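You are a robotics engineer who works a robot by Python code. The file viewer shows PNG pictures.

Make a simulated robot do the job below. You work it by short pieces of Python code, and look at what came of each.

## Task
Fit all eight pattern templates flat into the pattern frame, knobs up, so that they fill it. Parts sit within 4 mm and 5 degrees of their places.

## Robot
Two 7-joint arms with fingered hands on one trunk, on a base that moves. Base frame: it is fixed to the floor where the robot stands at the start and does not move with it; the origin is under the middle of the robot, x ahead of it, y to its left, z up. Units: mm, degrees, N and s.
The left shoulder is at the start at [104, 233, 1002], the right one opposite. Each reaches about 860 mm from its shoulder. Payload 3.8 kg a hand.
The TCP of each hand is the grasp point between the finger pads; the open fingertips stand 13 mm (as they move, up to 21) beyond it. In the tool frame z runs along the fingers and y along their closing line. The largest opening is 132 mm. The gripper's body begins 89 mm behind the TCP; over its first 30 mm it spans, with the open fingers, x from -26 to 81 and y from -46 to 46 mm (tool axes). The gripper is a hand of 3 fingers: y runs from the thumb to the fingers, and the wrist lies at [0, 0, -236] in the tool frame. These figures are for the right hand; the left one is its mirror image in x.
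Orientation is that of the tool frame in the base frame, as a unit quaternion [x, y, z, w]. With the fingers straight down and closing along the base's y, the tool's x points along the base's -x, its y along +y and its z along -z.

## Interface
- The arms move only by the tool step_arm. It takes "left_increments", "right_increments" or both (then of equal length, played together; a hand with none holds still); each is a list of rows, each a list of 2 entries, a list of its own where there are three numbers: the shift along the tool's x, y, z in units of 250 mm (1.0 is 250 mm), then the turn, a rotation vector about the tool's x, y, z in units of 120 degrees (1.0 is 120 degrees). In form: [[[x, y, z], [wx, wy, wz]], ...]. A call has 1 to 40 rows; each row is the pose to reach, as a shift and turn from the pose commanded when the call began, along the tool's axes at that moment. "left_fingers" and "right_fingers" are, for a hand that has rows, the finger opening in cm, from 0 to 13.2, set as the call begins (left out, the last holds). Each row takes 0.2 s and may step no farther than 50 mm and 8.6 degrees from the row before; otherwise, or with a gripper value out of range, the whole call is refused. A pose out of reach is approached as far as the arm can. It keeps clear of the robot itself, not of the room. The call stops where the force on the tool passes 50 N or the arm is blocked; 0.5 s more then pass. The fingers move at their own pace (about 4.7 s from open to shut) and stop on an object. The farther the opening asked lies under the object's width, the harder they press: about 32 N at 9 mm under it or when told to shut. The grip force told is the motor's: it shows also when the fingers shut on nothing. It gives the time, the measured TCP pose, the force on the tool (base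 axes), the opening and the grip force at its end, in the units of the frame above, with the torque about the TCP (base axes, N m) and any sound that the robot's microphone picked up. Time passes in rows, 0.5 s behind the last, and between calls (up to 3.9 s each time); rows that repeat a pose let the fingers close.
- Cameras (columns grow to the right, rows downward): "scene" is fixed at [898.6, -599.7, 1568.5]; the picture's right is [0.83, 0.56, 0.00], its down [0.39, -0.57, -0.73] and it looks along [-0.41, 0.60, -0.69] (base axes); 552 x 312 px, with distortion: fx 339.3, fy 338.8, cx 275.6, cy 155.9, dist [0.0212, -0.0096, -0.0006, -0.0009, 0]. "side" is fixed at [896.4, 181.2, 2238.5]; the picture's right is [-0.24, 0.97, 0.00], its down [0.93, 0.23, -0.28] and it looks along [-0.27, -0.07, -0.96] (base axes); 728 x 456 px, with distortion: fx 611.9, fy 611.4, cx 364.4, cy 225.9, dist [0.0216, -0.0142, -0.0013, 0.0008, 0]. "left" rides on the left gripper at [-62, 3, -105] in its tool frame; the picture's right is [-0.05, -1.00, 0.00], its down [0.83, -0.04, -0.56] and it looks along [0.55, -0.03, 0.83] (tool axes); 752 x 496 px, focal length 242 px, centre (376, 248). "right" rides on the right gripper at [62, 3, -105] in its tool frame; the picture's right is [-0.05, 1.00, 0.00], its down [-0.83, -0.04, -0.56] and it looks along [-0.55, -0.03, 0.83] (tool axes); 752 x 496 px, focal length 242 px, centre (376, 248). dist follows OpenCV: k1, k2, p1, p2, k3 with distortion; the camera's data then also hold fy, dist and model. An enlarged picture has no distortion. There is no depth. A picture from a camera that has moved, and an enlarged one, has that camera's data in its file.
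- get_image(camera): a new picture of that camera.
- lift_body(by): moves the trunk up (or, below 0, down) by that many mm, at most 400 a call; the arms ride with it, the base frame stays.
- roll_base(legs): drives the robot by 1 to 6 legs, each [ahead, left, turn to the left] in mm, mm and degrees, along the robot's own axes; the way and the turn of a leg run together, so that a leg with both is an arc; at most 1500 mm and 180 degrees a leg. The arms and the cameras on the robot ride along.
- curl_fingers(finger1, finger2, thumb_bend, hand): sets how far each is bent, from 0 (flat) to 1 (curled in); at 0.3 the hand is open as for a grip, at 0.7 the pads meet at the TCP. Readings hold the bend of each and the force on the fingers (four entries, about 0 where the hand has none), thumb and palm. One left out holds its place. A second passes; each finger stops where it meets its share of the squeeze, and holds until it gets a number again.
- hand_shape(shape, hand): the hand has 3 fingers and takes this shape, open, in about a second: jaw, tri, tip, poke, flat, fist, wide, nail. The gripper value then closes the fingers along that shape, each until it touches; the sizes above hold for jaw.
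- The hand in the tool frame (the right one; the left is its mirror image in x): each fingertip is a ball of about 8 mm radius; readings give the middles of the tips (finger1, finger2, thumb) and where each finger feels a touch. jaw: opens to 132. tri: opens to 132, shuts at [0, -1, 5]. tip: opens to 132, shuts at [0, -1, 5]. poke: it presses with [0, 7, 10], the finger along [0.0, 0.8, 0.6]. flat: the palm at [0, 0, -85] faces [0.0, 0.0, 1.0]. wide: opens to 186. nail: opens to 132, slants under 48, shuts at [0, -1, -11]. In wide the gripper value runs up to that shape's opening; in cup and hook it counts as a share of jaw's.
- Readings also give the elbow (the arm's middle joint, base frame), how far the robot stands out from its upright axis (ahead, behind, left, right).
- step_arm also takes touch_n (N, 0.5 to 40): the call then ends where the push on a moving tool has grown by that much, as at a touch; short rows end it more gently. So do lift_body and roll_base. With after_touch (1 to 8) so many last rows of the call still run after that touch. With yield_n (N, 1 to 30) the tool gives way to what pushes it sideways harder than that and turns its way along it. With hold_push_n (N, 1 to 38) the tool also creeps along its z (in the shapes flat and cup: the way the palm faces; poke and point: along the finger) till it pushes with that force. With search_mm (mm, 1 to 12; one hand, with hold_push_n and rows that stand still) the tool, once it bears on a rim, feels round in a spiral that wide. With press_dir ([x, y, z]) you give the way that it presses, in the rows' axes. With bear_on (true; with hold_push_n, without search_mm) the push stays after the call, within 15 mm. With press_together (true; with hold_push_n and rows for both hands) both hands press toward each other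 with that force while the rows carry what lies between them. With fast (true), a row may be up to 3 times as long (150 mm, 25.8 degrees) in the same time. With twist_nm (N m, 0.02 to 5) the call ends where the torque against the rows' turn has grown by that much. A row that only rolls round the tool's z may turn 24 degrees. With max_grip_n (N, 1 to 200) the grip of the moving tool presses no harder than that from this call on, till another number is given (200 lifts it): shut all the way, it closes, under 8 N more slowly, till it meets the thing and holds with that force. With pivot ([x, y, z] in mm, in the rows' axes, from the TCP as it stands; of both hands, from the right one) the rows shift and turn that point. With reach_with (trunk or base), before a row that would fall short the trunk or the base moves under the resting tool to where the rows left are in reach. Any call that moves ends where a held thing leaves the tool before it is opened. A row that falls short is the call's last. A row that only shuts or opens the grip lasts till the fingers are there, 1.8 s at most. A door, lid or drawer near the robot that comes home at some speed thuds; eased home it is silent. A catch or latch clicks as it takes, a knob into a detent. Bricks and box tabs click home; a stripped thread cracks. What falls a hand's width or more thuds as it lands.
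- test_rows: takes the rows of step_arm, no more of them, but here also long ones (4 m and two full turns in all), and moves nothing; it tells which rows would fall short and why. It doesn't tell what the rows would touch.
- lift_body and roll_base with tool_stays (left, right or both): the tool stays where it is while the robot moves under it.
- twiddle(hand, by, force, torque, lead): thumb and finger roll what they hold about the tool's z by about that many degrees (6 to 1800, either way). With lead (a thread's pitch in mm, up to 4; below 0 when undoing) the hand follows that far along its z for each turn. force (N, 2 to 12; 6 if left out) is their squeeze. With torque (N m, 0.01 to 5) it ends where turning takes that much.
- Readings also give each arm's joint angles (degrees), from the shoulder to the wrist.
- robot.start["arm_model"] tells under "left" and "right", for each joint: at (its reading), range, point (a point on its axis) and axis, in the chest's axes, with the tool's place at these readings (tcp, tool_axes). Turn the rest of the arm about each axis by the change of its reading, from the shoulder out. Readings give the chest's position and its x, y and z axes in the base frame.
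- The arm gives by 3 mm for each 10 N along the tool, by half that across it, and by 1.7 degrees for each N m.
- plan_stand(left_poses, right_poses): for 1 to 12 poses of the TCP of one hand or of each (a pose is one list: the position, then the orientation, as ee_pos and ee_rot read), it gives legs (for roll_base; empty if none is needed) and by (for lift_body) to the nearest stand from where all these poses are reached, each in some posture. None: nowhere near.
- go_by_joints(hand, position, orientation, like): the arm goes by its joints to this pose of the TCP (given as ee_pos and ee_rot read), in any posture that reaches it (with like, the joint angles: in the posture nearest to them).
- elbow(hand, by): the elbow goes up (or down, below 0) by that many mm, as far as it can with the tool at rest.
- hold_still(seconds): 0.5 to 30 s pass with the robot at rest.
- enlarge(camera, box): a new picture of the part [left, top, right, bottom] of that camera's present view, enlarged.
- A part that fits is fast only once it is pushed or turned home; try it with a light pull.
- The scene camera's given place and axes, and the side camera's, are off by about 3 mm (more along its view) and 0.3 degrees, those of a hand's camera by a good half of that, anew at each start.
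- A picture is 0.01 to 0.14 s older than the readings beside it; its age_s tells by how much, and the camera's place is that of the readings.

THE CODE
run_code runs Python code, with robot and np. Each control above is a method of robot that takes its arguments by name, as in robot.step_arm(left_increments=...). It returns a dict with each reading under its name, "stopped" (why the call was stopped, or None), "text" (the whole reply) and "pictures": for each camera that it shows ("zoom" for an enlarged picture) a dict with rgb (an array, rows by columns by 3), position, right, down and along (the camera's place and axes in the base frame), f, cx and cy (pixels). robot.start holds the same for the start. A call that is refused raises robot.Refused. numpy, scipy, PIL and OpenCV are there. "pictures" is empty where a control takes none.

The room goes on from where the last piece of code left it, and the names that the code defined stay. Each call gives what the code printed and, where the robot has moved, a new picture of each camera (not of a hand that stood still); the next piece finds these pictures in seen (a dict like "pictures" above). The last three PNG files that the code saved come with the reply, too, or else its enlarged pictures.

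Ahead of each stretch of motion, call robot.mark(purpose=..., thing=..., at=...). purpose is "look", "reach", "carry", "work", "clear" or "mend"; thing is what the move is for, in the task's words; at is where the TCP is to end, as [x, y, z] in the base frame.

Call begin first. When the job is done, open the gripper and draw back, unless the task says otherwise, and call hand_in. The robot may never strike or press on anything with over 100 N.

Request:
begin()

```text
The code runs in /workdir/runs/start0.
time_s: 0.0
left_ee_pos: [473.4, 180.1, 982.6]
left_ee_rot: [0.0, 1.0, 0.0, -0.001]
left_force: [1.1, -0.2, 0.8]
left_ft_torque: [-0.03, -0.02, 0.0]
left_finger_gap: 131.8
left_grasp_force: 0.1
left_shape: jaw
left_bend: [0.3, 0.3, 0.3]
left_finger forces: [0.0, 0.0, 0.1, 0.0, 0.0, 0.0]
left_fingertips: [[-12.0, 73.5, 4.5], [12.1, 73.7, 4.0], [-0.1, -75.1, 3.8]]
left_joint angles: [125.3, 68.9, -52.2, 103.2, -69.8, 115.2, -20.3]
left_elbow: [354.8, 420.9, 1084.1]
right_ee_pos: [349.7, -125.4, 1033.1]
right_ee_rot: [0.0, 1.0, 0.0, 0.001]
right_force: [0.7, -0.5, 0.6]
right_ft_torque: [-0.02, -0.04, -0.04]
right_finger_gap: 131.7
right_grasp_force: 0.0
right_shape: jaw
right_bend: [0.3, 0.3, 0.3]
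right_finger forces: [0.0, 0.0, 0.0, 0.0, 0.0, 0.0]
right_fingertips: [[12.8, 74.9, 5.5], [-11.7, 74.4, 5.2], [-0.1, -75.3, 4.2]]
right_joint angles: [135.9, 63.8, -46.5, 116.6, 128.6, -115.2, 7.3]
right_elbow: [360.9, -385.1, 1127.7]
trunk travel left (down, up): [-294.0, 188.0]
robot x, y, heading: [0.2, 1.4, 0.1]
stands out: [561.0, 291.0, 493.0, 461.0]
chest position: [56.2, 0.8, 996.9]
chest axes: [[0.8399, 0.0, -0.5427], [0.0, 1.0, 0.0], [0.5427, 0.0, 0.8399]]
at 0 s; pictures: scene, right, left, side
```

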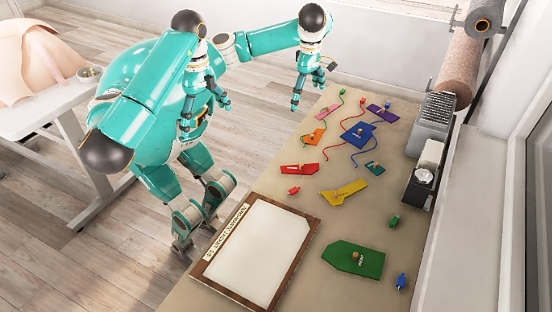

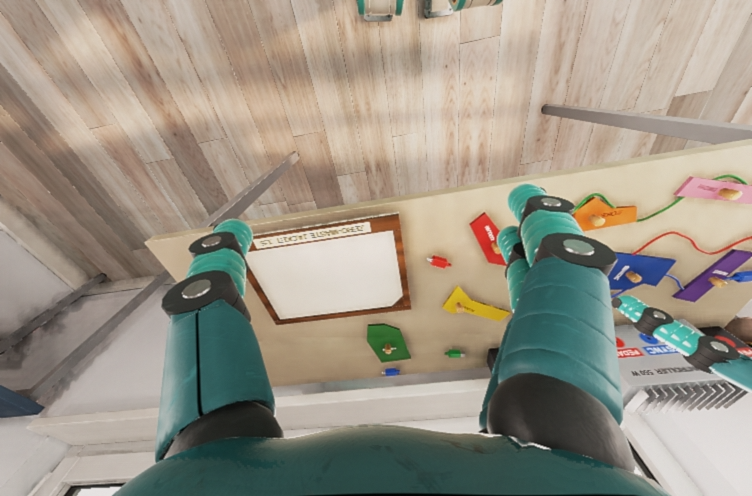

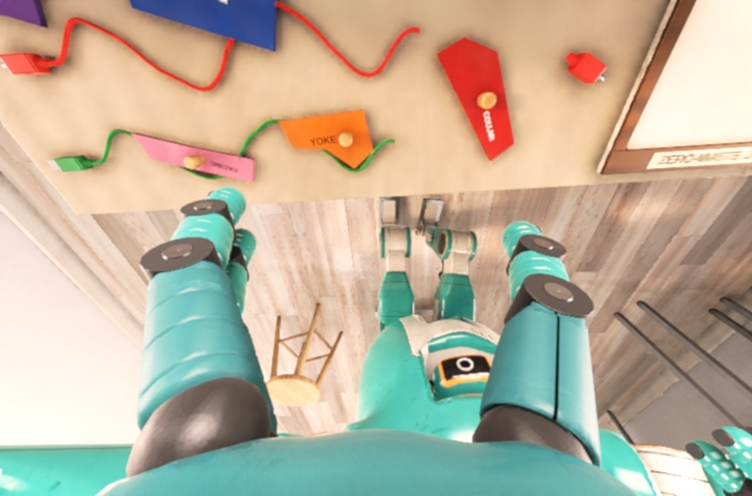

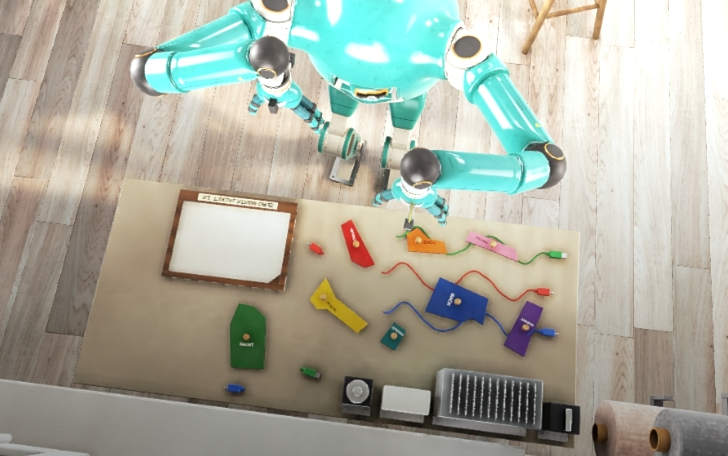

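```python
import cv2, json
from PIL import Image
print(robot.start.keys())
print({k:(v if k!='rgb' else v.shape) for k,v in robot.start['pictures']['side'].items()})
print({k:(v if k!='rgb' else v.shape) for k,v in robot.start['pictures']['left'].items()})
print({k:(v if k!='rgb' else v.shape) for k,v in robot.start['pictures']['right'].items()})
print(robot.start['arm_model'])
Z={}
Z['a']=robot.enlarge(camera='side',box=[150,170,330,310])['pictures']['zoom']
Z['b']=robot.enlarge(camera='side',box=[290,200,450,360])['pictures']['zoom']
Z['c']=robot.enlarge(camera='side',box=[400,210,580,370])['pictures']['zoom']
for k in Z: print({kk:(v if kk!='rgb' else v.shape) for kk,v in Z[k].items()})
```

```text
dict_keys(['stopped', 'text', 'time_s', 'left_ee_pos', 'left_ee_rot', 'left_force', 'left_ft_torque', 'left_finger_gap', 'left_grasp_force', 'left_shape', 'left_bend', 'left_finger forces', 'left_fingertips', 'left_joint angles', 'left_elbow', 'right_ee_pos', 'right_ee_rot', 'right_force', 'right_ft_torque', 'right_finger_gap', 'right_grasp_force', 'right_shape', 'right_bend', 'right_finger forces', 'right_fingertips', 'right_joint angles', 'right_elbow', 'trunk travel left (down, up)', 'robot x, y, heading', 'stands out', 'chest position', 'chest axes', 'pictures', 'arm_model'])
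{'position': array([ 896.4,  181.2, 2238.5]), 'right': array([-0.2369,  0.9715,  0.    ]), 'down': array([ 0.9327,  0.2274, -0.28  ]), 'along': array([-0.272 , -0.0663, -0.96  ]), 'f': 611.9, 'cx': 364.4, 'cy': 225.9, 'fy': 611.4, 'dist': array([ 0.0216, -0.0142, -0.0013,  0.0008,  0.    ]), 'model': 'radial', 'age_s': 0.089, 'rgb': (456, 728, 3)}
{'position': array([ 534.8,  182.4, 1089.2]), 'right': array([ 0.0515, -0.9987, -0.0012]), 'down': array([-0.8307, -0.0435,  0.555 ]), 'along': array([-0.5543, -0.0275, -0.8318]), 'f': 242.5, 'cx': 376.0, 'cy': 248.0, 'age_s': 0.043, 'rgb': (496, 752, 3)}
{'position': array([ 289.3, -122.5, 1137.3]), 'right': array([0.0524, 0.9987, 0.0018]), 'down': array([ 0.8297, -0.0446,  0.5565]), 'along': array([ 0.5558, -0.0278, -0.8308]), 'f': 242.5, 'cx': 376.0, 'cy': 248.0, 'age_s': 0.032, 'rgb': (496, 752, 3)}
{'left': {'at': [125.25, 68.93, -52.16, 103.2, -69.82, 115.16, -20.29], 'range': [[-66.0, 170.0], [-23.0, 147.0], [-147.0, 147.0], [2.0, 144.0], [-164.0, 164.0], [-115.0, 115.0], [-172.0, 172.0]], 'point': [[20.0, 173.9, 0.0], [36.7, 233.4, 30.7], [85.6, 295.7, 86.2], [204.2, 419.9, 235.6], [222.9, 352.7, 306.9], [229.5, 180.9, 413.6], [259.4, 180.9, 367.4]], 'axis': [[0.0, -0.9553, -0.2955], [-0.5772, -0.2413, 0.7802], [-0.5057, -0.6445, -0.5735], [0.8492, -0.2545, -0.4627], [-0.0328, 0.8491, -0.5272], [0.7877, 0.3467, 0.5093], [-0.5429, -0.0002, 0.8398]], 'slides': [False, False, False, False, False, False, False], 'tcp': [357.9, 180.9, 215.1], 'tool_axes': [[-0.8398, 0.0001, -0.5429], [-0.0001, 1.0, 0.0003], [0.5429, 0.0002, -0.8398]]}, 'right': {'at': [135.86, 63.79, -46.49, 116.6, 128.63, -115.17, 7.3], 'range': [[-66.0, 170.0], [-23.0, 147.0], [-147.0, 147.0], [2.0, 144.0], [-164.0, 164.0], [-115.0, 115.0], [-172.0, 172.0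]], 'point': [[20.0, -173.9, 0.0], [34.2, -232.6, 33.5], [80.5, -285.6, 99.8], [184.7, -387.8, 274.4], [164.5, -307.1, 329.5], [98.1, -125.4, 388.9], [128.1, -125.4, 342.8]], 'axis': [[0.0, -0.9553, 0.2955], [0.7176, -0.2058, -0.6653], [0.4785, -0.5484, 0.6858], [-0.8688, -0.4087, 0.2794], [-0.3278, 0.8979, 0.2939], [0.8322, 0.1272, 0.5397], [0.5441, -0.0003, -0.839]], 'slides': [False, False, False, False, False, False, False], 'tcp': [226.7, -125.5, 190.7], 'tool_axes': [[-0.839, -0.0002, -0.5441], [0.0, 1.0, -0.0004], [0.5441, -0.0003, -0.839]]}}
{'position': array([ 896.4,  181.2, 2238.5]), 'right': array([-0.2369,  0.9715,  0.    ]), 'down': array([ 0.9327,  0.2274, -0.28  ]), 'along': array([-0.272 , -0.0663, -0.96  ]), 'f': 1980.0, 'cx': 766.0, 'cy': 180.9, 'age_s': 0.089, 'rgb': (453, 728, 3)}
{'position': array([ 896.4,  181.2, 2238.5]), 'right': array([-0.2369,  0.9715,  0.    ]), 'down': array([ 0.9327,  0.2274, -0.28  ]), 'along': array([-0.272 , -0.0663, -0.96  ]), 'f': 1732.9, 'cx': 348.1, 'cy': 73.3, 'age_s': 0.089, 'rgb': (453, 728, 3)}
{'position': array([ 896.4,  181.2, 2238.5]), 'right': array([-0.2369,  0.9715,  0.    ]), 'down': array([ 0.9327,  0.2274, -0.28  ]), 'along': array([-0.272 , -0.0663, -0.96  ]), 'f': 1732.9, 'cx': 9.2, 'cy': 44.9, 'age_s': 0.089, 'rgb': (453, 728, 3)}
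at 0 s; pictures: 002_zoom.png, 003_zoom.png, 004_zoom.png
```

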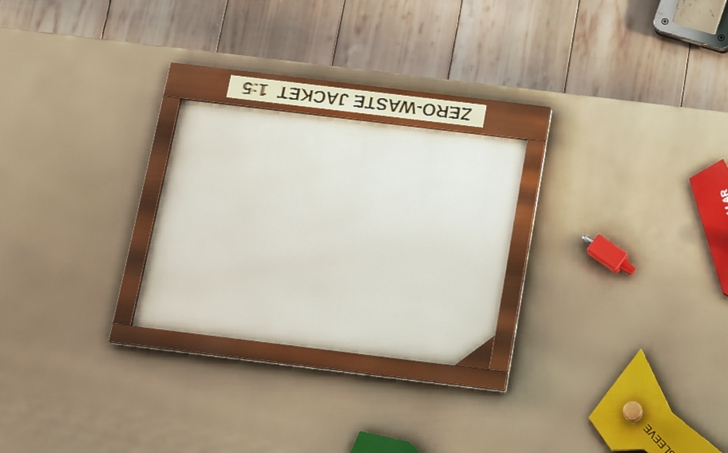

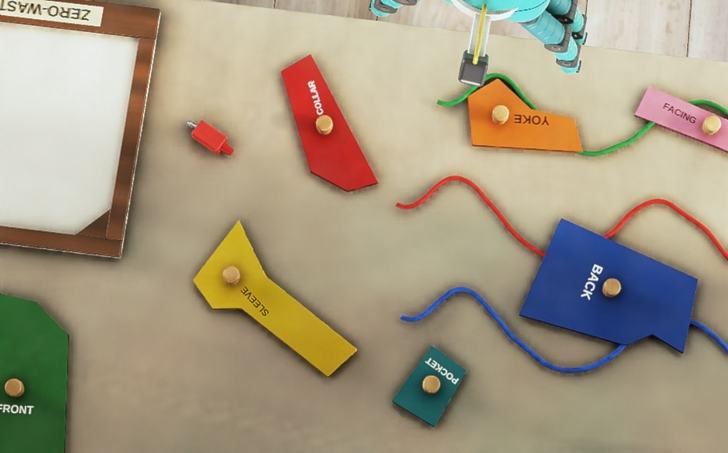

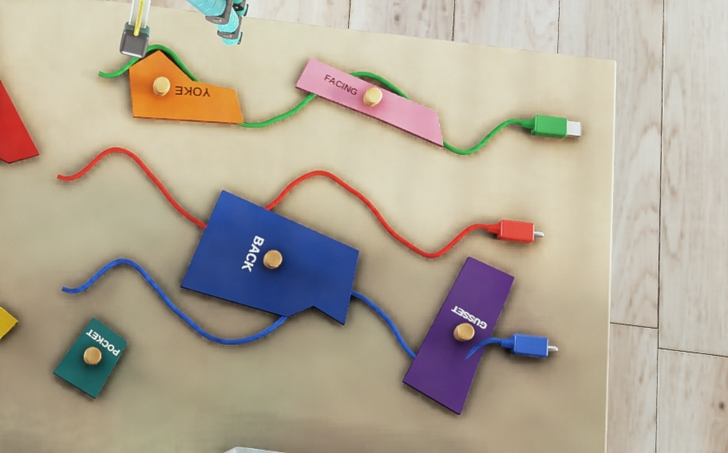

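```python
def zoom(cam,cx,cy,w=120):
    W,H={'side':(728,456),'scene':(552,312),'left':(752,496),'right':(752,496)}[cam]
    h=w*H/W
    b=[cx-w/2,cy-h/2,cx+w/2,cy+h/2]
    if b[0]<0: b[2]-=b[0]; b[0]=0
    if b[1]<0: b[3]-=b[1]; b[1]=0
    if b[2]>W: b[0]-=b[2]-W; b[2]=W
    if b[3]>H: b[1]-=b[3]-H; b[3]=H
    return robot.enlarge(camera=cam,box=[int(round(x)) for x in b])['pictures']['zoom']
cs={'front':(247,337),'sleeve':(338,306),'collar':(357,244),'yoke':(427,241),'facing':(492,245),'back':(457,301),'pocket':(394,336),'gusset':(524,328)}
S={}
for k,c in cs.items():
    S[k]=zoom('side',*c,w=122)
def mont(ims,cols,name):
    h=max(i.shape[0] for i in ims); w=max(i.shape[1] for i in ims)
    rows=(len(ims)+cols-1)//cols
    M=np.zeros((rows*h,cols*w,3),np.uint8)
    for n,i in enumerate(ims):
        M[(n//cols)*h:(n//cols)*h+i.shape[0],(n%cols)*w:(n%cols)*w+i.shape[1]]=i
    Image.fromarray(M).save(name)
ks=list(cs)
mont([S[k]['rgb'] for k in ks[:4]],2,'m1.png')
mont([S[k]['rgb'] for k in ks[4:]],2,'m2.png')
for k in ks: print(k,S[k]['f'],S[k]['cx'],S[k]['cy'],S[k]['rgb'].shape)
```

```text
front 3650.0 1063.7 -436.5 (453, 728, 3)
sleeve 3650.0 521.6 -251.6 (453, 728, 3)
collar 3646.1 408.1 118.4 (453, 728, 3)
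yoke 3646.1 -8.8 136.5 (453, 728, 3)
facing 3646.1 -394.9 112.6 (453, 728, 3)
back 3646.1 -187.0 -221.2 (453, 728, 3)
pocket 3650.0 187.6 -430.7 (453, 728, 3)
gusset 3650.0 -585.5 -382.5 (453, 728, 3)
at 0 s; pictures: m1.png, m2.png
```

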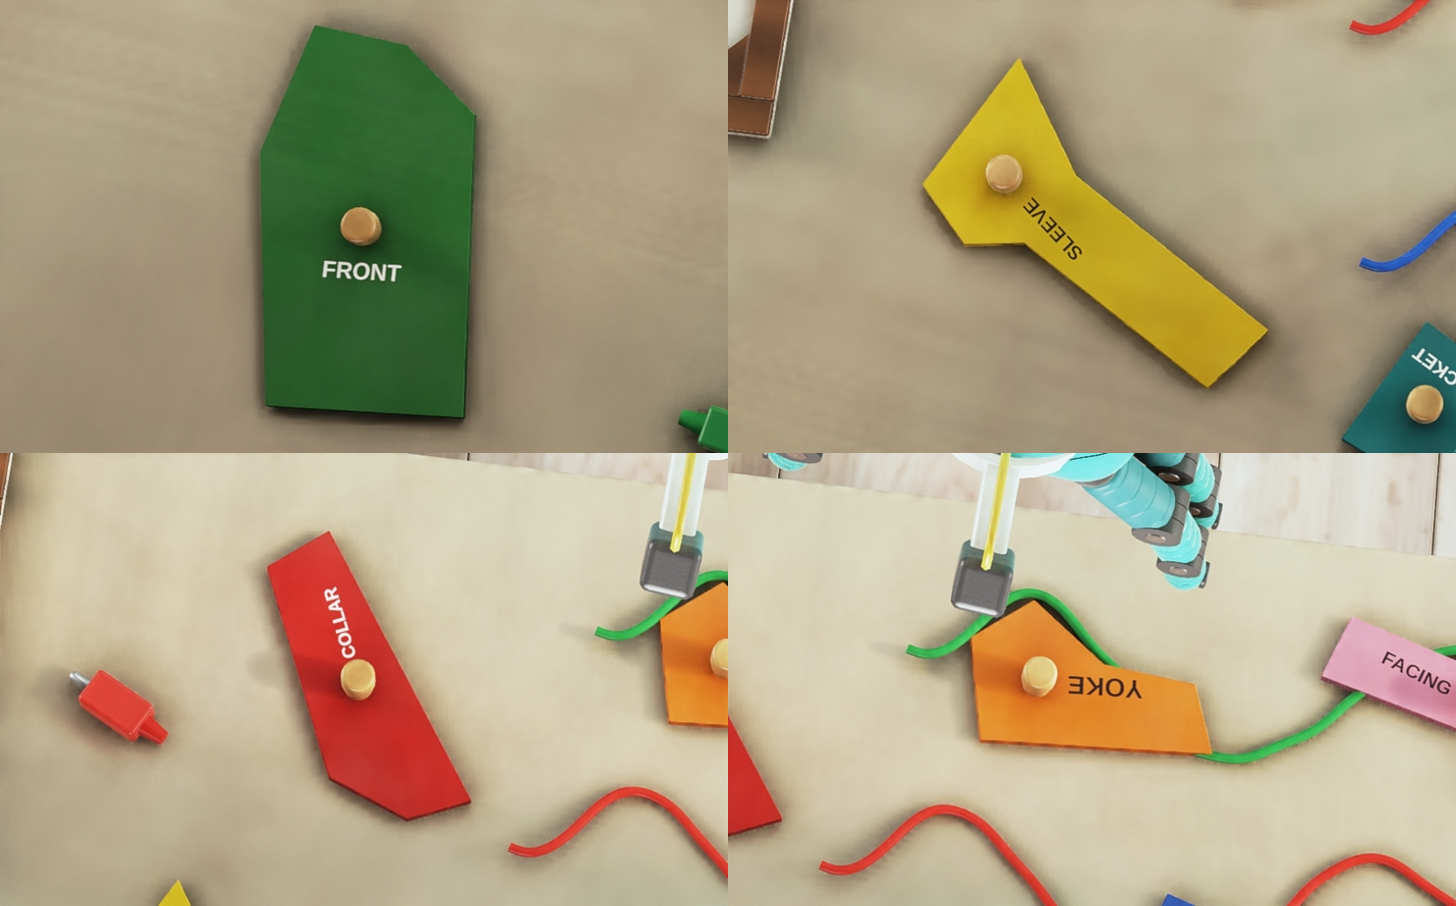

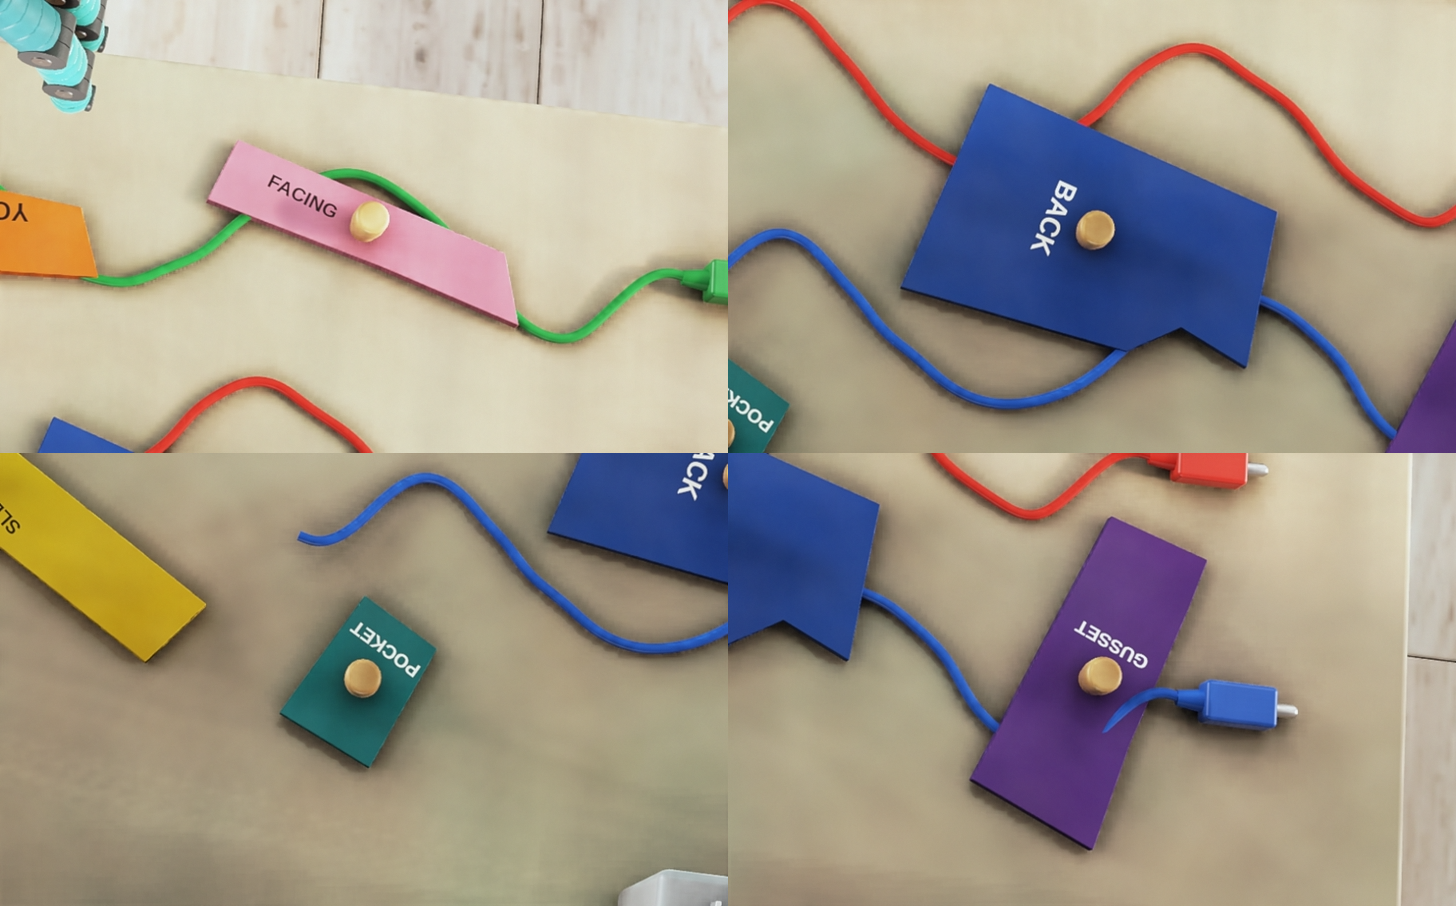

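```python
cs2={'front':(354,259),'sleeve':(343,192),'collar':(300,168),'yoke':(313,137),'facing':(328,110),'back':(358,134),'pocket':(375,168),'gusset':(383,112)}
C={}
for k,c in cs2.items():
    C[k]=zoom('scene',*c,w=92)
mont([C[k]['rgb'] for k in ks],3,'m1.png')
L={}
L['yoke']=zoom('left',335,140,w=150)
L['facing']=zoom('left',195,155,w=150)
L['collar']=zoom('left',480,100,w=200)
L['frame']=zoom('left',660,120,w=200)
mont([L[k]['rgb'] for k in L],2,'m2.png')
```

```text
at 0 s; pictures: m1.png, m2.png
```

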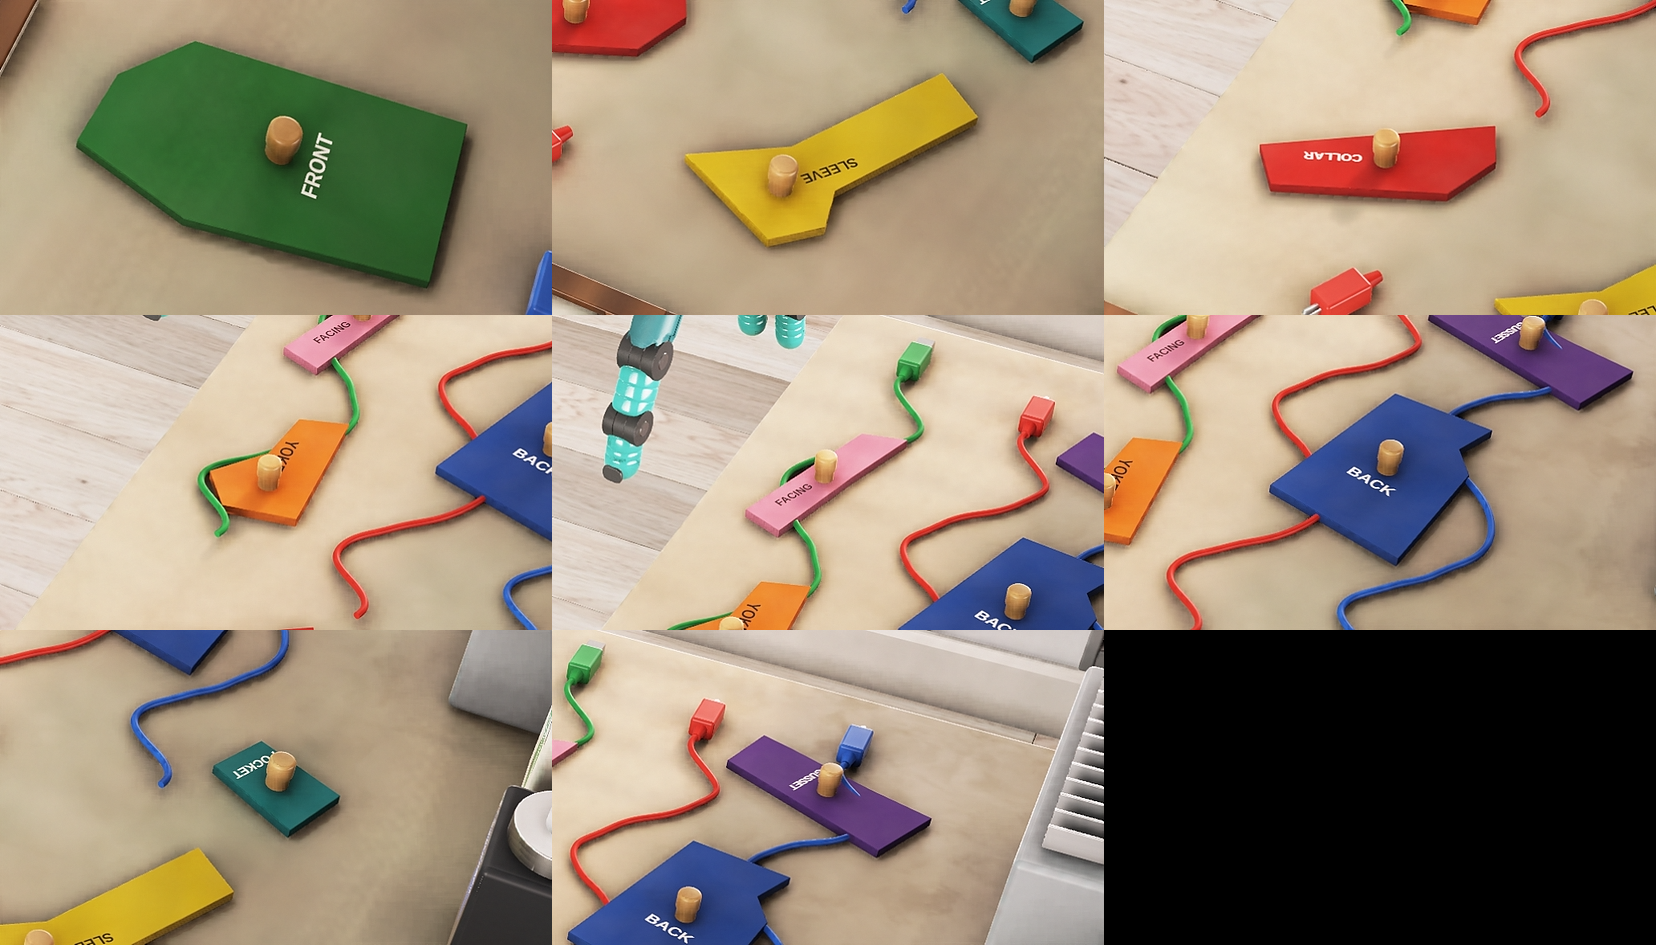

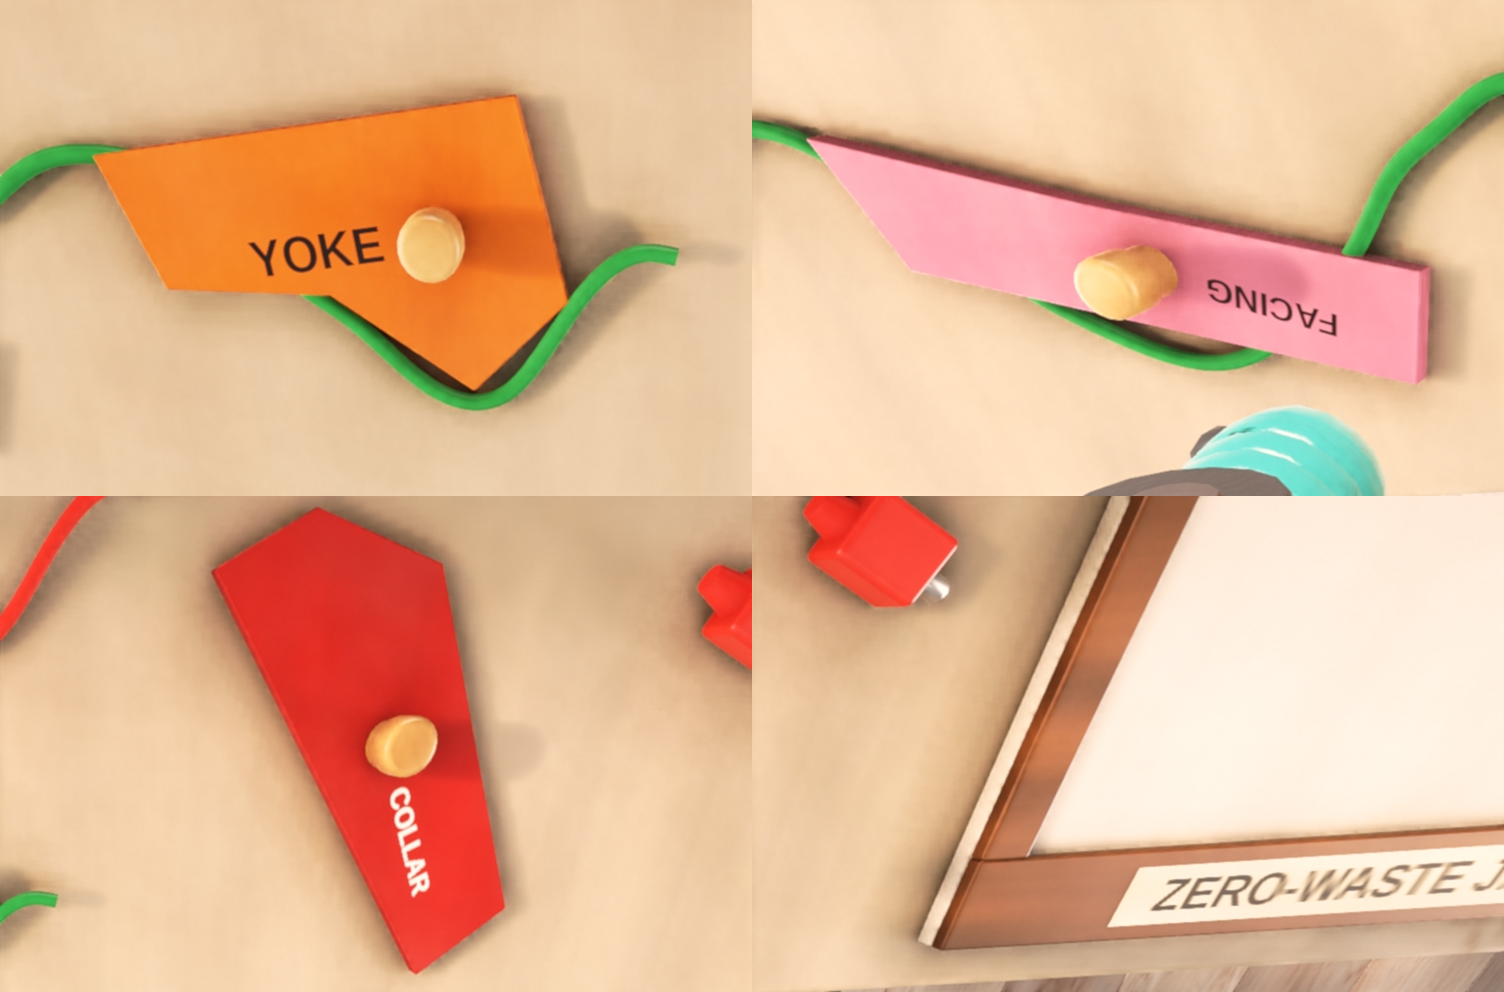

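```python
def ray(P,u,v):
    d=P['along']+P['right']*(u-P['cx'])/P['f']+P['down']*(v-P['cy'])/P.get('fy',P['f'])
    return np.array(P['position'],float),d/np.linalg.norm(d)
def tri(obs):
    A=np.zeros((3,3));b=np.zeros(3)
    rs=[ray(*o) for o in obs]
    for o,d in rs:
        M=np.eye(3)-np.outer(d,d);A+=M;b+=M@o
    x=np.linalg.solve(A,b)
    return x,[round(float(np.linalg.norm(np.cross(x-o,d))),1) for o,d in rs]
def onz(P,u,v,z):
    o,d=ray(P,u,v); return o+d*(z-o[2])/d[2]
def proj(P,X):
    X=np.atleast_2d(X)-P['position']
    M=np.array([P['right'],P['down'],P['along']])
    c=X@np.linalg.inv(M)
    return np.stack([P['cx']+P['f']*c[:,0]/c[:,2],P['cy']+P.get('fy',P['f'])*c[:,1]/c[:,2]],1)
np.set_printoptions(precision=1,suppress=True,linewidth=160)
print(C['front']['rgb'].shape)
sp={'front':([(316,25),(408,45),(475,116),(464,417),(266,405),(261,152),(360,227)],(0,0)),
'sleeve':([(1019,58),(1075,172),(1268,330),(1208,386),(1026,243),(964,244),(923,184),(1003,172)],(728,0)),
'collar':([(329,531),(470,800),(407,818),(329,776),(267,567),(358,676)],(0,453)),
'yoke':([(1034,600),(1105,663),(1198,684),(1212,751),(980,738),(972,634),(1040,673)],(728,453)),
'facing':([(238,141),(505,252),(518,324),(208,199),(371,217)],(0,0)),
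'back':([(990,84),(1277,212),(1246,365),(1182,327),(1128,350),(902,286),(1096,228)],(728,0)),
'pocket':([(365,597),(436,648),(369,766),(281,714),(363,677)],(0,453)),
'gusset':([(1111,517),(1206,561),(1091,848),(972,778),(1103,674)],(728,453))}
sp={k:np.array(v[0],float)-v[1] for k,v in sp.items()}
lp={'yoke':np.array([(474,390),(329,295),(168,289),(93,157),(516,97),(565,300),(430,250)],float),
'facing':np.array([(1417,383),(911,269),(808,140),(1417,268),(1100,287)],float)-(752,0),
'collar':np.array([(417,972),(216,570),(317,507),(443,565),(504,908),(409,744)],float)-(0,496)}
cp={'front':np.array([(77,144),(119,73),(195,41),(467,124),(429,281),(186,220),(285,128)],float),
'sleeve':np.array([(685,153),(786,147),(944,73),(977,116),(833,191),(825,228),(768,241),(783,164)],float)-(552,0),
'collar':np.array([(1260,144),(1495,126),(1495,162),(1448,194),(1271,185),(1386,136)],float)-(1104,0),
'gusset':np.array([(727,764),(765,736),(931,819),(876,851),(831,770)],float)-(552,630),
'pocket':np.array([(213,767),(261,741),(339,797),(288,831),(282,760)],float)-(0,630)}
for k in lp:
    for a,b in zip(sp[k],lp[k]): print('L',k,*tri([(S[k],*a),(L[k],*b)]))
for k in cp:
    for a,b in zip(sp[k],cp[k]): print('C',k,*tri([(S[k],*a),(C[k],*b)]))
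for a,b in zip(lp['collar'],cp['collar']): print('LC',*tri([(L['collar'],*a),(C['collar'],*b)]))
```

```text
(315, 552, 3)
L yoke [420.8 212.  672.8] [3.5, 3.5]
L yoke [462.5 246.1 741.5] [2.7, 2.7]
L yoke [465.6 285.1 755.7] [3.2, 3.2]
L yoke [495.5 296.3 763.5] [2.6, 2.6]
L yoke [508.8 199.2 737.4] [1.2, 1.2]
L yoke [451.9 185.5 692.9] [1.8, 1.8]
L yoke [471.3 220.3 728.2] [1.3, 1.3]
L facing [426.7 339.1 776.1] [4.6, 4.6]
L facing [449.1 455.5 778.4] [3.7, 3.7]
L facing [477.6 466.4 777.7] [3.8, 3.8]
L facing [454.7 332.7 774.1] [3.7, 3.7]
L facing [453.1 396.2 797.9] [4.0, 4.0]
L collar [473.   44.5 792.9] [4.5, 4.5]
L collar [567.6 124.3 768.9] [3.8, 3.8]
L collar [581.7 101.2 773.6] [4.0, 4.0]
L collar [572.1  66.2 778.6] [4.6, 4.6]
L collar [492.6  22.4 788.5] [5.0, 5.0]
L collar [532.6  69.8 798.3] [4.5, 4.5]
C front [ 740.9 -162.7  792.9] [2.2, 2.2]
C front [ 740.1 -124.2  795.9] [2.3, 2.3]
C front [760.3 -90.7 795. ] [2.8, 2.8]
C front [873.1 -62.1 794.5] [2.3, 2.3]
C front [ 886.6 -137.7  794.3] [2.5, 2.5]
C front [ 794.4 -168.6  794.2] [2.1, 2.1]
C front [ 813.2 -118.6  812.1] [3.1, 3.1]
C sleeve [633.4  22.  797.8] [2.5, 2.5]
C sleeve [672.4  55.3 796.1] [2.5, 2.5]
C sleeve [716.2 144.9 797.8] [1.5, 1.5]
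C sleeve [742.5 127.2 797.4] [1.9, 1.9]
C sleeve [704.2  43.4 795.3] [2.6, 2.6]
C sleeve [711.   19.8 796. ] [2.1, 2.1]
C sleeve [691.8  -2.3 795.5] [2.0, 2.0]
C sleeve [681.7  29.3 814.3] [2.6, 2.6]
C collar [477.   45.3 798.2] [2.2, 2.2]
C collar [573.8 128.4 798.1] [2.0, 2.0]
C collar [586.8 105.4 797.1] [2.1, 2.1]
C collar [577.8  70.6 797.4] [1.8, 1.8]
C collar [497.9  24.2 797. ] [2.0, 2.0]
C collar [538.2  73.1 815.4] [2.5, 2.5]
C gusset [575.2 498.9 797.5] [1.2, 1.2]
C gusset [584.4 537.5 800.9] [1.2, 1.2]
C gusset [705.  512.1 800.1] [1.1, 1.1]
C gusset [688.8 462.9 798.9] [1.8, 1.8]
C gusset [640.4 501.6 817.2] [1.6, 1.6]
C pocket [698.  205.  796.4] [2.1, 2.1]
C pocket [711.4 236.4 798.2] [1.8, 1.8]
C pocket [761.7 221.2 796.7] [1.8, 1.8]
C pocket [749.6 183.3 796. ] [2.5, 2.5]
C pocket [730.7 210.8 815.1] [2.2, 2.2]
LC [471.7  46.1 797.3] [2.2, 2.2]
LC [567.2 127.9 796.6] [4.3, 4.3]
LC [580.3 105.2 795.4] [4.0, 4.0]
LC [571.2  70.8 795.5] [4.2, 4.2]
LC [491.8  25.3 795.5] [3.0, 3.0]
LC [531.9  74.  813.8] [2.8, 2.8]
at 0 s; pictures: none, as the robot has not moved
```

```python
F={}
F['s1']=zoom('side',190,210,122);F['s2']=zoom('side',280,215,122);F['s3']=zoom('side',275,275,122);F['s4']=zoom('side',185,265,122)
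mont([F[k]['rgb'] for k in ['s1','s2','s4','s3']],2,'m1.png')
F['c1']=zoom('scene',215,275,92);F['c2']=zoom('scene',255,205,92);F['c3']=zoom('scene',305,228,92);F['c4']=zoom('scene',270,290,92)
mont([F[k]['rgb'] for k in ['c2','c3','c1','c4']],2,'m2.png')
F['r1']=zoom('right',325,270,200)
F['r2']=zoom('right',400,340,126)
F['r3']=zoom('right',470,280,170)
F['r4']=zoom('right',660,240,190)
mont([F[k]['rgb'] for k in ['r1','r2','r3','r4']],2,'m3.png')
```

```text
at 0 s; pictures: m1.png, m2.png, m3.png
```

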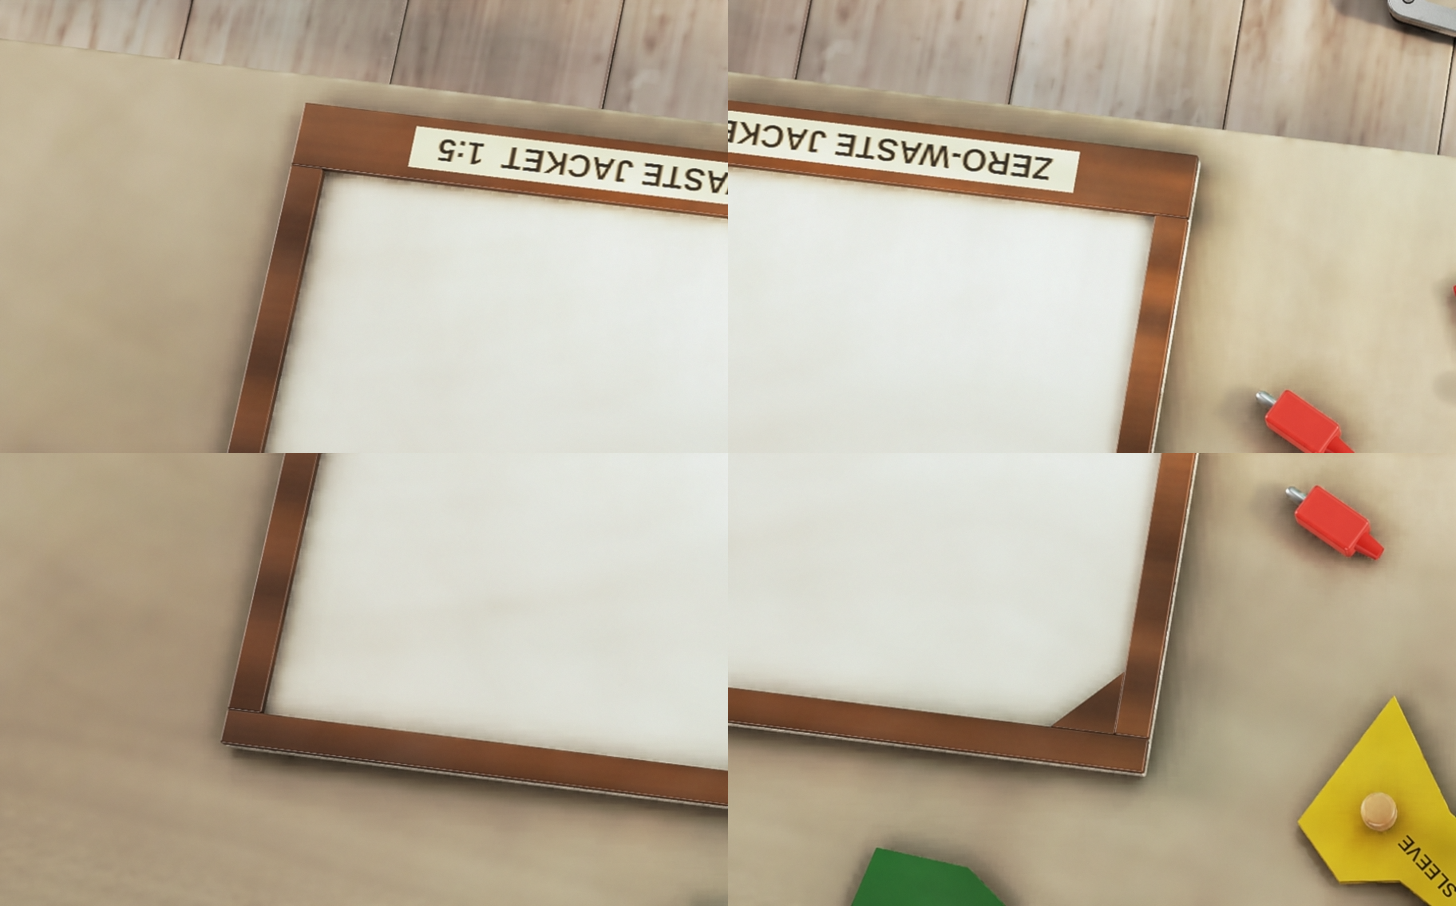

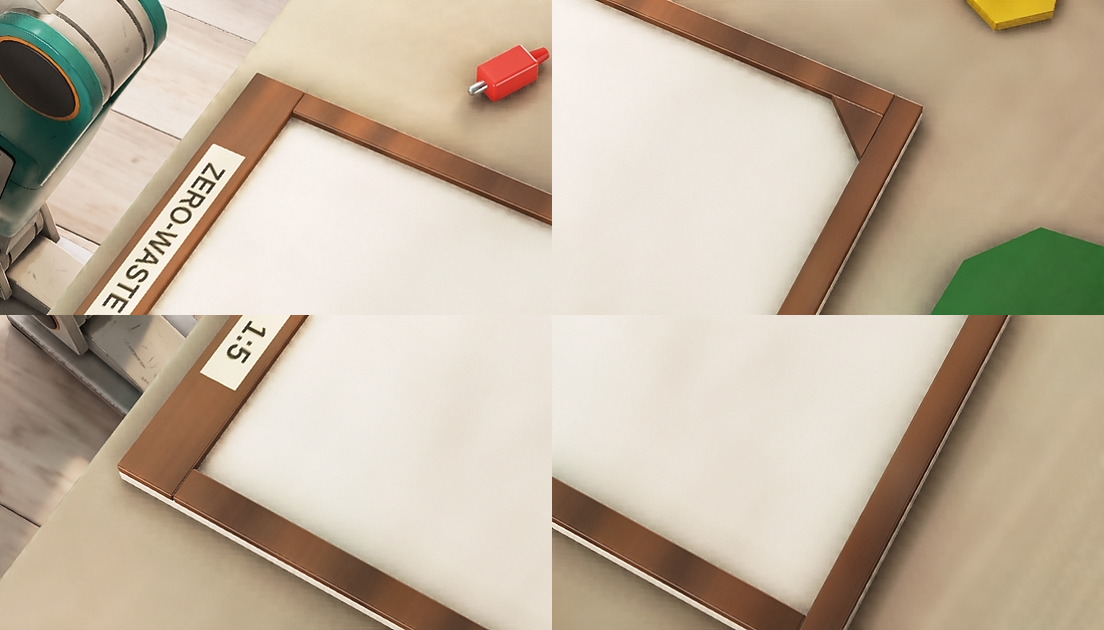

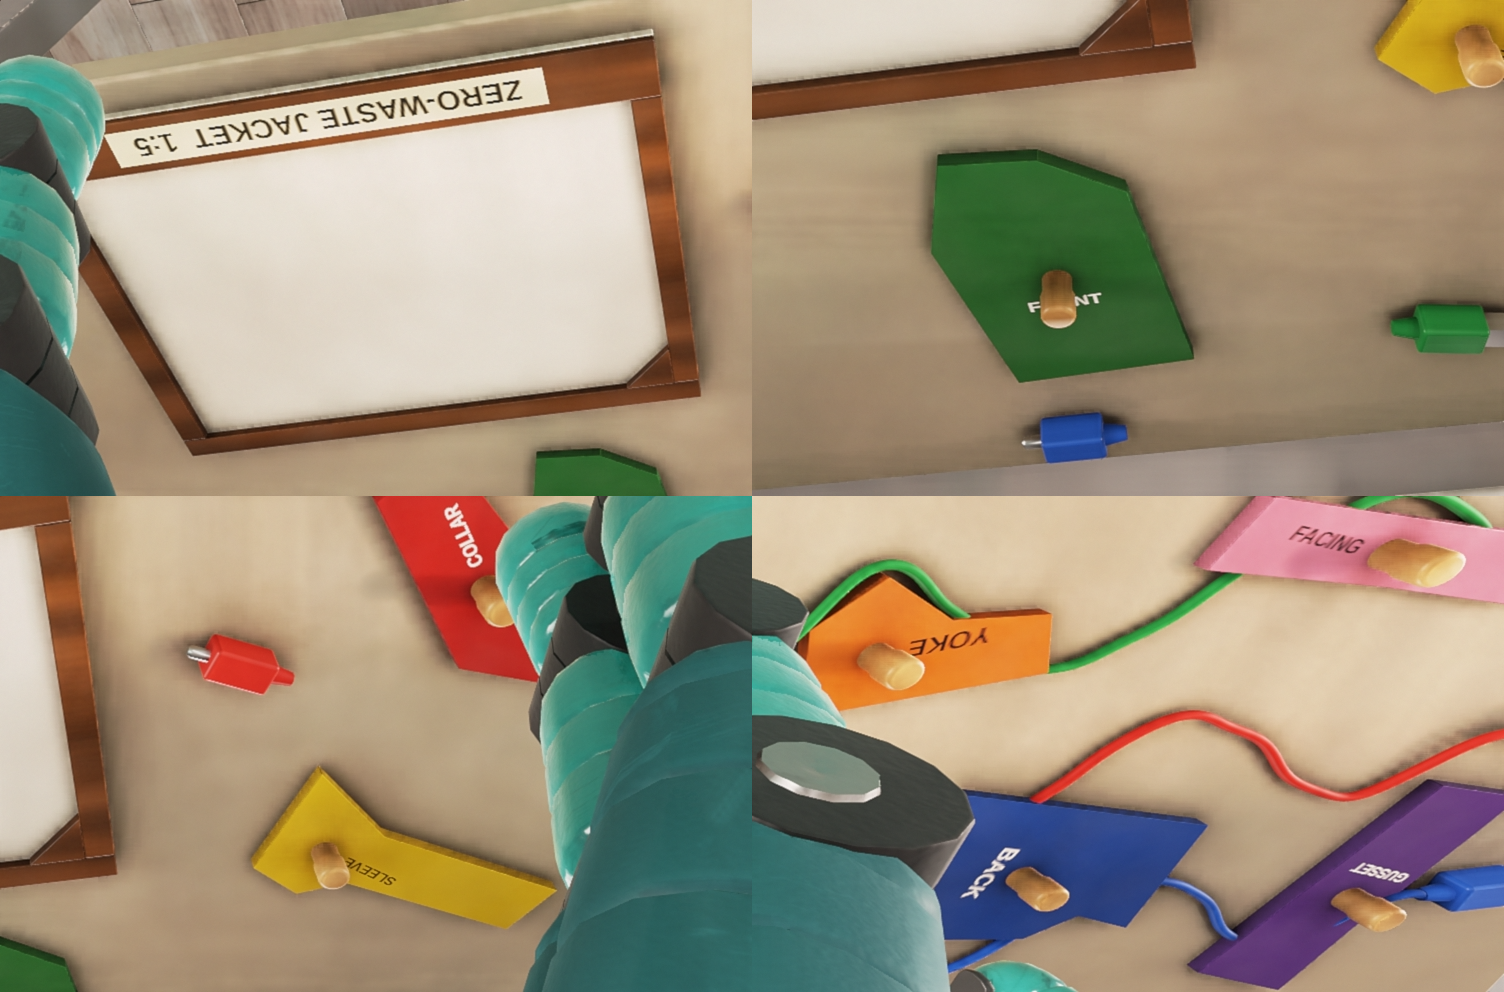

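```python
fs=[('s1',(323,169)),('s2',(1155-728,215)),('s3',(1125-728,671-453)),('s3',(1052-728,726-453)),('s4',(263,712-453)),('s3',(1115-728,734-453))]
fc=[('c1',(194,467-315)),('c2',(292,112)),('c3',(832-552,95)),('c3',(860-552,157)),('c4',(806-552,615-315)),('c3',(882-552,116))]
for a,b in zip(fs,fc): print(tri([(F[a[0]],*a[1]),(F[b[0]],*b[1])]))
poly={k:np.array([onz(S[k],*p,797)[:2] for p in sp[k][:-1]]) for k in sp}
knob={k:onz(S[k],*sp[k][-1],815)[:2] for k in sp}
fr=np.array([onz(F[a],*p,801)[:2] for a,p in fs[:5]])
def area(p): return 0.5*np.sum(p[:,0]*np.roll(p[:,1],-1)-p[:,1]*np.roll(p[:,0],-1))
def desc(p):
    if area(p)<0:p=p[::-1]
    e=np.roll(p,-1,0)-p; l=np.linalg.norm(e,axis=1); a=np.degrees(np.arctan2(e[:,1],e[:,0]))
    ang=180-((a-np.roll(a,1)+180)%360-180)
    return ' '.join(f'<{x:.0f}> {y:.1f}' for x,y in zip(ang,l))+f' area {area(p):.0f} per {l.sum():.0f}'
for k in poly: print(k,desc(poly[k]),knob[k])
print('frame',desc(fr),fr, sum(abs(area(p)) for p in poly.values()))
try:
    import shapely; print('shapely')
except Exception as e: print(e)
try:
    import matplotlib; print('mpl')
except Exception as e: print(e)
```

```text
(array([ 529.3, -369.8,  802.7]), [2.6, 2.6])
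(array([ 498.1, -103. ,  801.6]), [2.2, 2.2])
(array([649.9, -85.2, 800.7]), [2.2, 2.2])
(array([ 678. , -107.4,  800.8]), [2.5, 2.5])
(array([ 705.6, -349.6,  798.7]), [2.6, 2.6])
(array([675. , -82.1, 800.3]), [2.6, 2.6])
front <155> 97.3 <98> 76.7 <86> 115.7 <136> 39.5 <147> 37.7 <98> 53.5 area 10893 per 420 [ 816.4 -117.7]
sleeve <109> 29.2 <124> 24.5 <219> 91.4 <99> 32.1 <82> 99.0 <204> 51.6 <63> 63.1 area 5680 per 391 [684.5  29.8]
collar <105> 92.0 <135> 36.1 <135> 26.5 <79> 127.5 <86> 29.8 area 4622 per 312 [540.6  73.7]
yoke <116> 44.0 <96> 94.4 <77> 28.5 <113> 38.8 <210> 39.1 <107> 29.6 area 3870 per 274 [496.5 217.1]
facing <84> 133.8 <61> 30.2 <120> 116.4 <95> 28.1 area 3394 per 308 [462.5 393.4]
back <81> 91.8 <141> 23.5 <234> 28.6 <73> 62.6 <100> 123.8 <90> 89.6 area 9912 per 420 [619.9 338.1]
pocket <84> 39.4 <90> 52.8 <95> 34.0 <90> 56.4 area 1999 per 183 [732.8 211. ]
gusset <90> 51.8 <85> 123.7 <90> 40.3 <95> 119.4 area 5586 per 335 [641.6 502.2]
frame <90> 242.8 <135> 36.1 <135> 153.0 <90> 268.8 <90> 178.4 area 47617 per 879 [[ 531.4 -369.4]
 [ 500.1 -102.3]
 [ 652.1  -84.7]
 [ 680.6 -106.9]
 [ 708.5 -348.1]] 45956.19501947876
No module named 'shapely'
No module named 'matplotlib'
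at 0 s; pictures: none, as the robot has not moved
```

```python
def ccw(p): return p if area(p)>0 else p[::-1]
def R2(a): a=np.radians(a); return np.array([[np.cos(a),-np.sin(a)],[np.sin(a),np.cos(a)]])
def offset(p,d):
    e=np.roll(p,-1,0)-p; e/=np.linalg.norm(e,axis=1)[:,None]; n=np.stack([e[:,1],-e[:,0]],1)
    n0=np.roll(n,1,0)
    return p+d*(n+n0)/(1+np.sum(n*n0,1))[:,None]
PP={k:offset(ccw(poly[k]-knob[k]),0.5) for k in poly}
FR=offset(ccw(fr),-0.5)
org=FR.min(0)-20
def mask(p,s=1):
    m=np.zeros((340*s,260*s),np.uint8)
    cv2.fillPoly(m,[np.round((p-org)*s*16).astype(np.int32)],1,shift=4); return m
outside=1-mask(FR)
def angs(p):
    e=np.roll(p,-1,0)-p; a=np.degrees(np.arctan2(e[:,1],e[:,0]))
    return a,180-((a-np.roll(a,1)+180)%360-180)
def corners(placed):
    # free wedges at every vertex
    occ=[p for _,p,_,_ in placed]
    out=[]
    V=np.vstack([FR]+occ)
    th=np.arange(0,360,3.)
    fm=(1-outside).copy()
    for p in occ: fm[mask(offset(p,1.0))>0]=0
    fm=cv2.morphologyEx(fm,cv2.MORPH_OPEN,np.ones((3,3),np.uint8))
    edges=[(FR[i],FR[(i+1)%len(FR)]) for i in range(len(FR))]+[(p[(i+1)%len(p)],p[i]) for p in occ for i in range(len(p))]
    for v in V:
        q=v+12*np.stack([np.cos(np.radians(th)),np.sin(np.radians(th))],1)-org
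        f=fm[np.round(q[:,1]).astype(int),np.round(q[:,0]).astype(int)]
        w=f.sum()*3
        if w<20 or w>155: continue
        st=th[np.where((f==1)&(np.roll(f,1)==0))[0][0]]
        best=None
        for a,b in edges:
            d=(b-a);l=np.linalg.norm(d);d/=l
            t=np.clip((v+6*d-a)@d,0,l)
            if np.linalg.norm(a+t*d-v-6*d)<3.5:
                an=np.degrees(np.arctan2(d[1],d[0])); df=abs((an-st+180)%360-180)
                if df<30 and (best is None or df<best[0]): best=(df,an)
        if best: out.append((w,v,best[1]))
    return sorted(out,key=lambda x:x[0])
sols=[]
def rec(placed,occ):
    if len(placed)==8: sols.append(placed); return
    cs_=corners(placed)
    if not cs_: return
    w,v,an=cs_[0]
    for k in PP:
        if k in [x[0] for x in placed]: continue
        a,ia=angs(PP[k])
        for i in range(len(a)):
            if ia[i]>w+30: continue
            r=an-a[i]; q=PP[k]@R2(r).T; t=v-q[i]; q=q+t
            if (mask(offset(q,-2.8))&occ).sum()>3: continue
            rec(placed+[(k,q,r,t)],occ|mask(q))
import time
t0=time.time();rec([],outside);print(len(sols),time.time()-t0)
col={'front':(40,120,40),'sleeve':(220,190,20),'collar':(220,40,40),'yoke':(240,140,30),'facing':(240,160,190),'back':(40,70,170),'pocket':(30,120,120),'gusset':(110,50,140)}
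ims=[]
for s in sols[:8]:
    im=np.full((520,680,3),255,np.uint8)
    cv2.polylines(im,[np.round((FR-org)[:,::-1]*2).astype(np.int32)],True,(0,0,0),1)
    cov=np.zeros_like(outside)
    for k,q,r,t in s:
        cv2.fillPoly(im,[np.round((offset(q,-.5)-org)[:,::-1]*2).astype(np.int32)],col[k]); cov|=mask(q)
        cv2.circle(im,tuple(np.round((t-org)[::-1]*2).astype(int).tolist()),15,(230,190,130),-1)
    print([(k,round((r+180)%360-180,1),t.round(1).tolist()) for k,q,r,t in s],((1-outside)&(1-cov)).sum())
    ims.append(im)
if ims: mont(ims,2,'m1.png')
```

```text
0 1.7877922058105469
at 0 s; pictures: none, as the robot has not moved
```

```python
a=zoom('left',195,160,50);b=zoom('right',388,348,50);c=zoom('right',728,195,50);d=zoom('left',612,160,50)
mont([a['rgb'],b['rgb'],c['rgb'],d['rgb']],2,'m1.png')
def crop(P,x,y,w=60,s=8):
    return cv2.resize(P['rgb'][max(0,y-w//2):y+w//2,max(0,x-w//2):x+w//2],None,fx=s,fy=s,interpolation=cv2.INTER_NEAREST)
mont([crop(S['front'],460,410),crop(S['collar'],407,360),crop(S['gusset'],360,385),crop(F['s3'],400,290),crop(F['s1'],315,165),crop(C['sleeve'],220,235)],3,'m2.png')
```

```text
at 0 s; pictures: m1.png, m2.png
```

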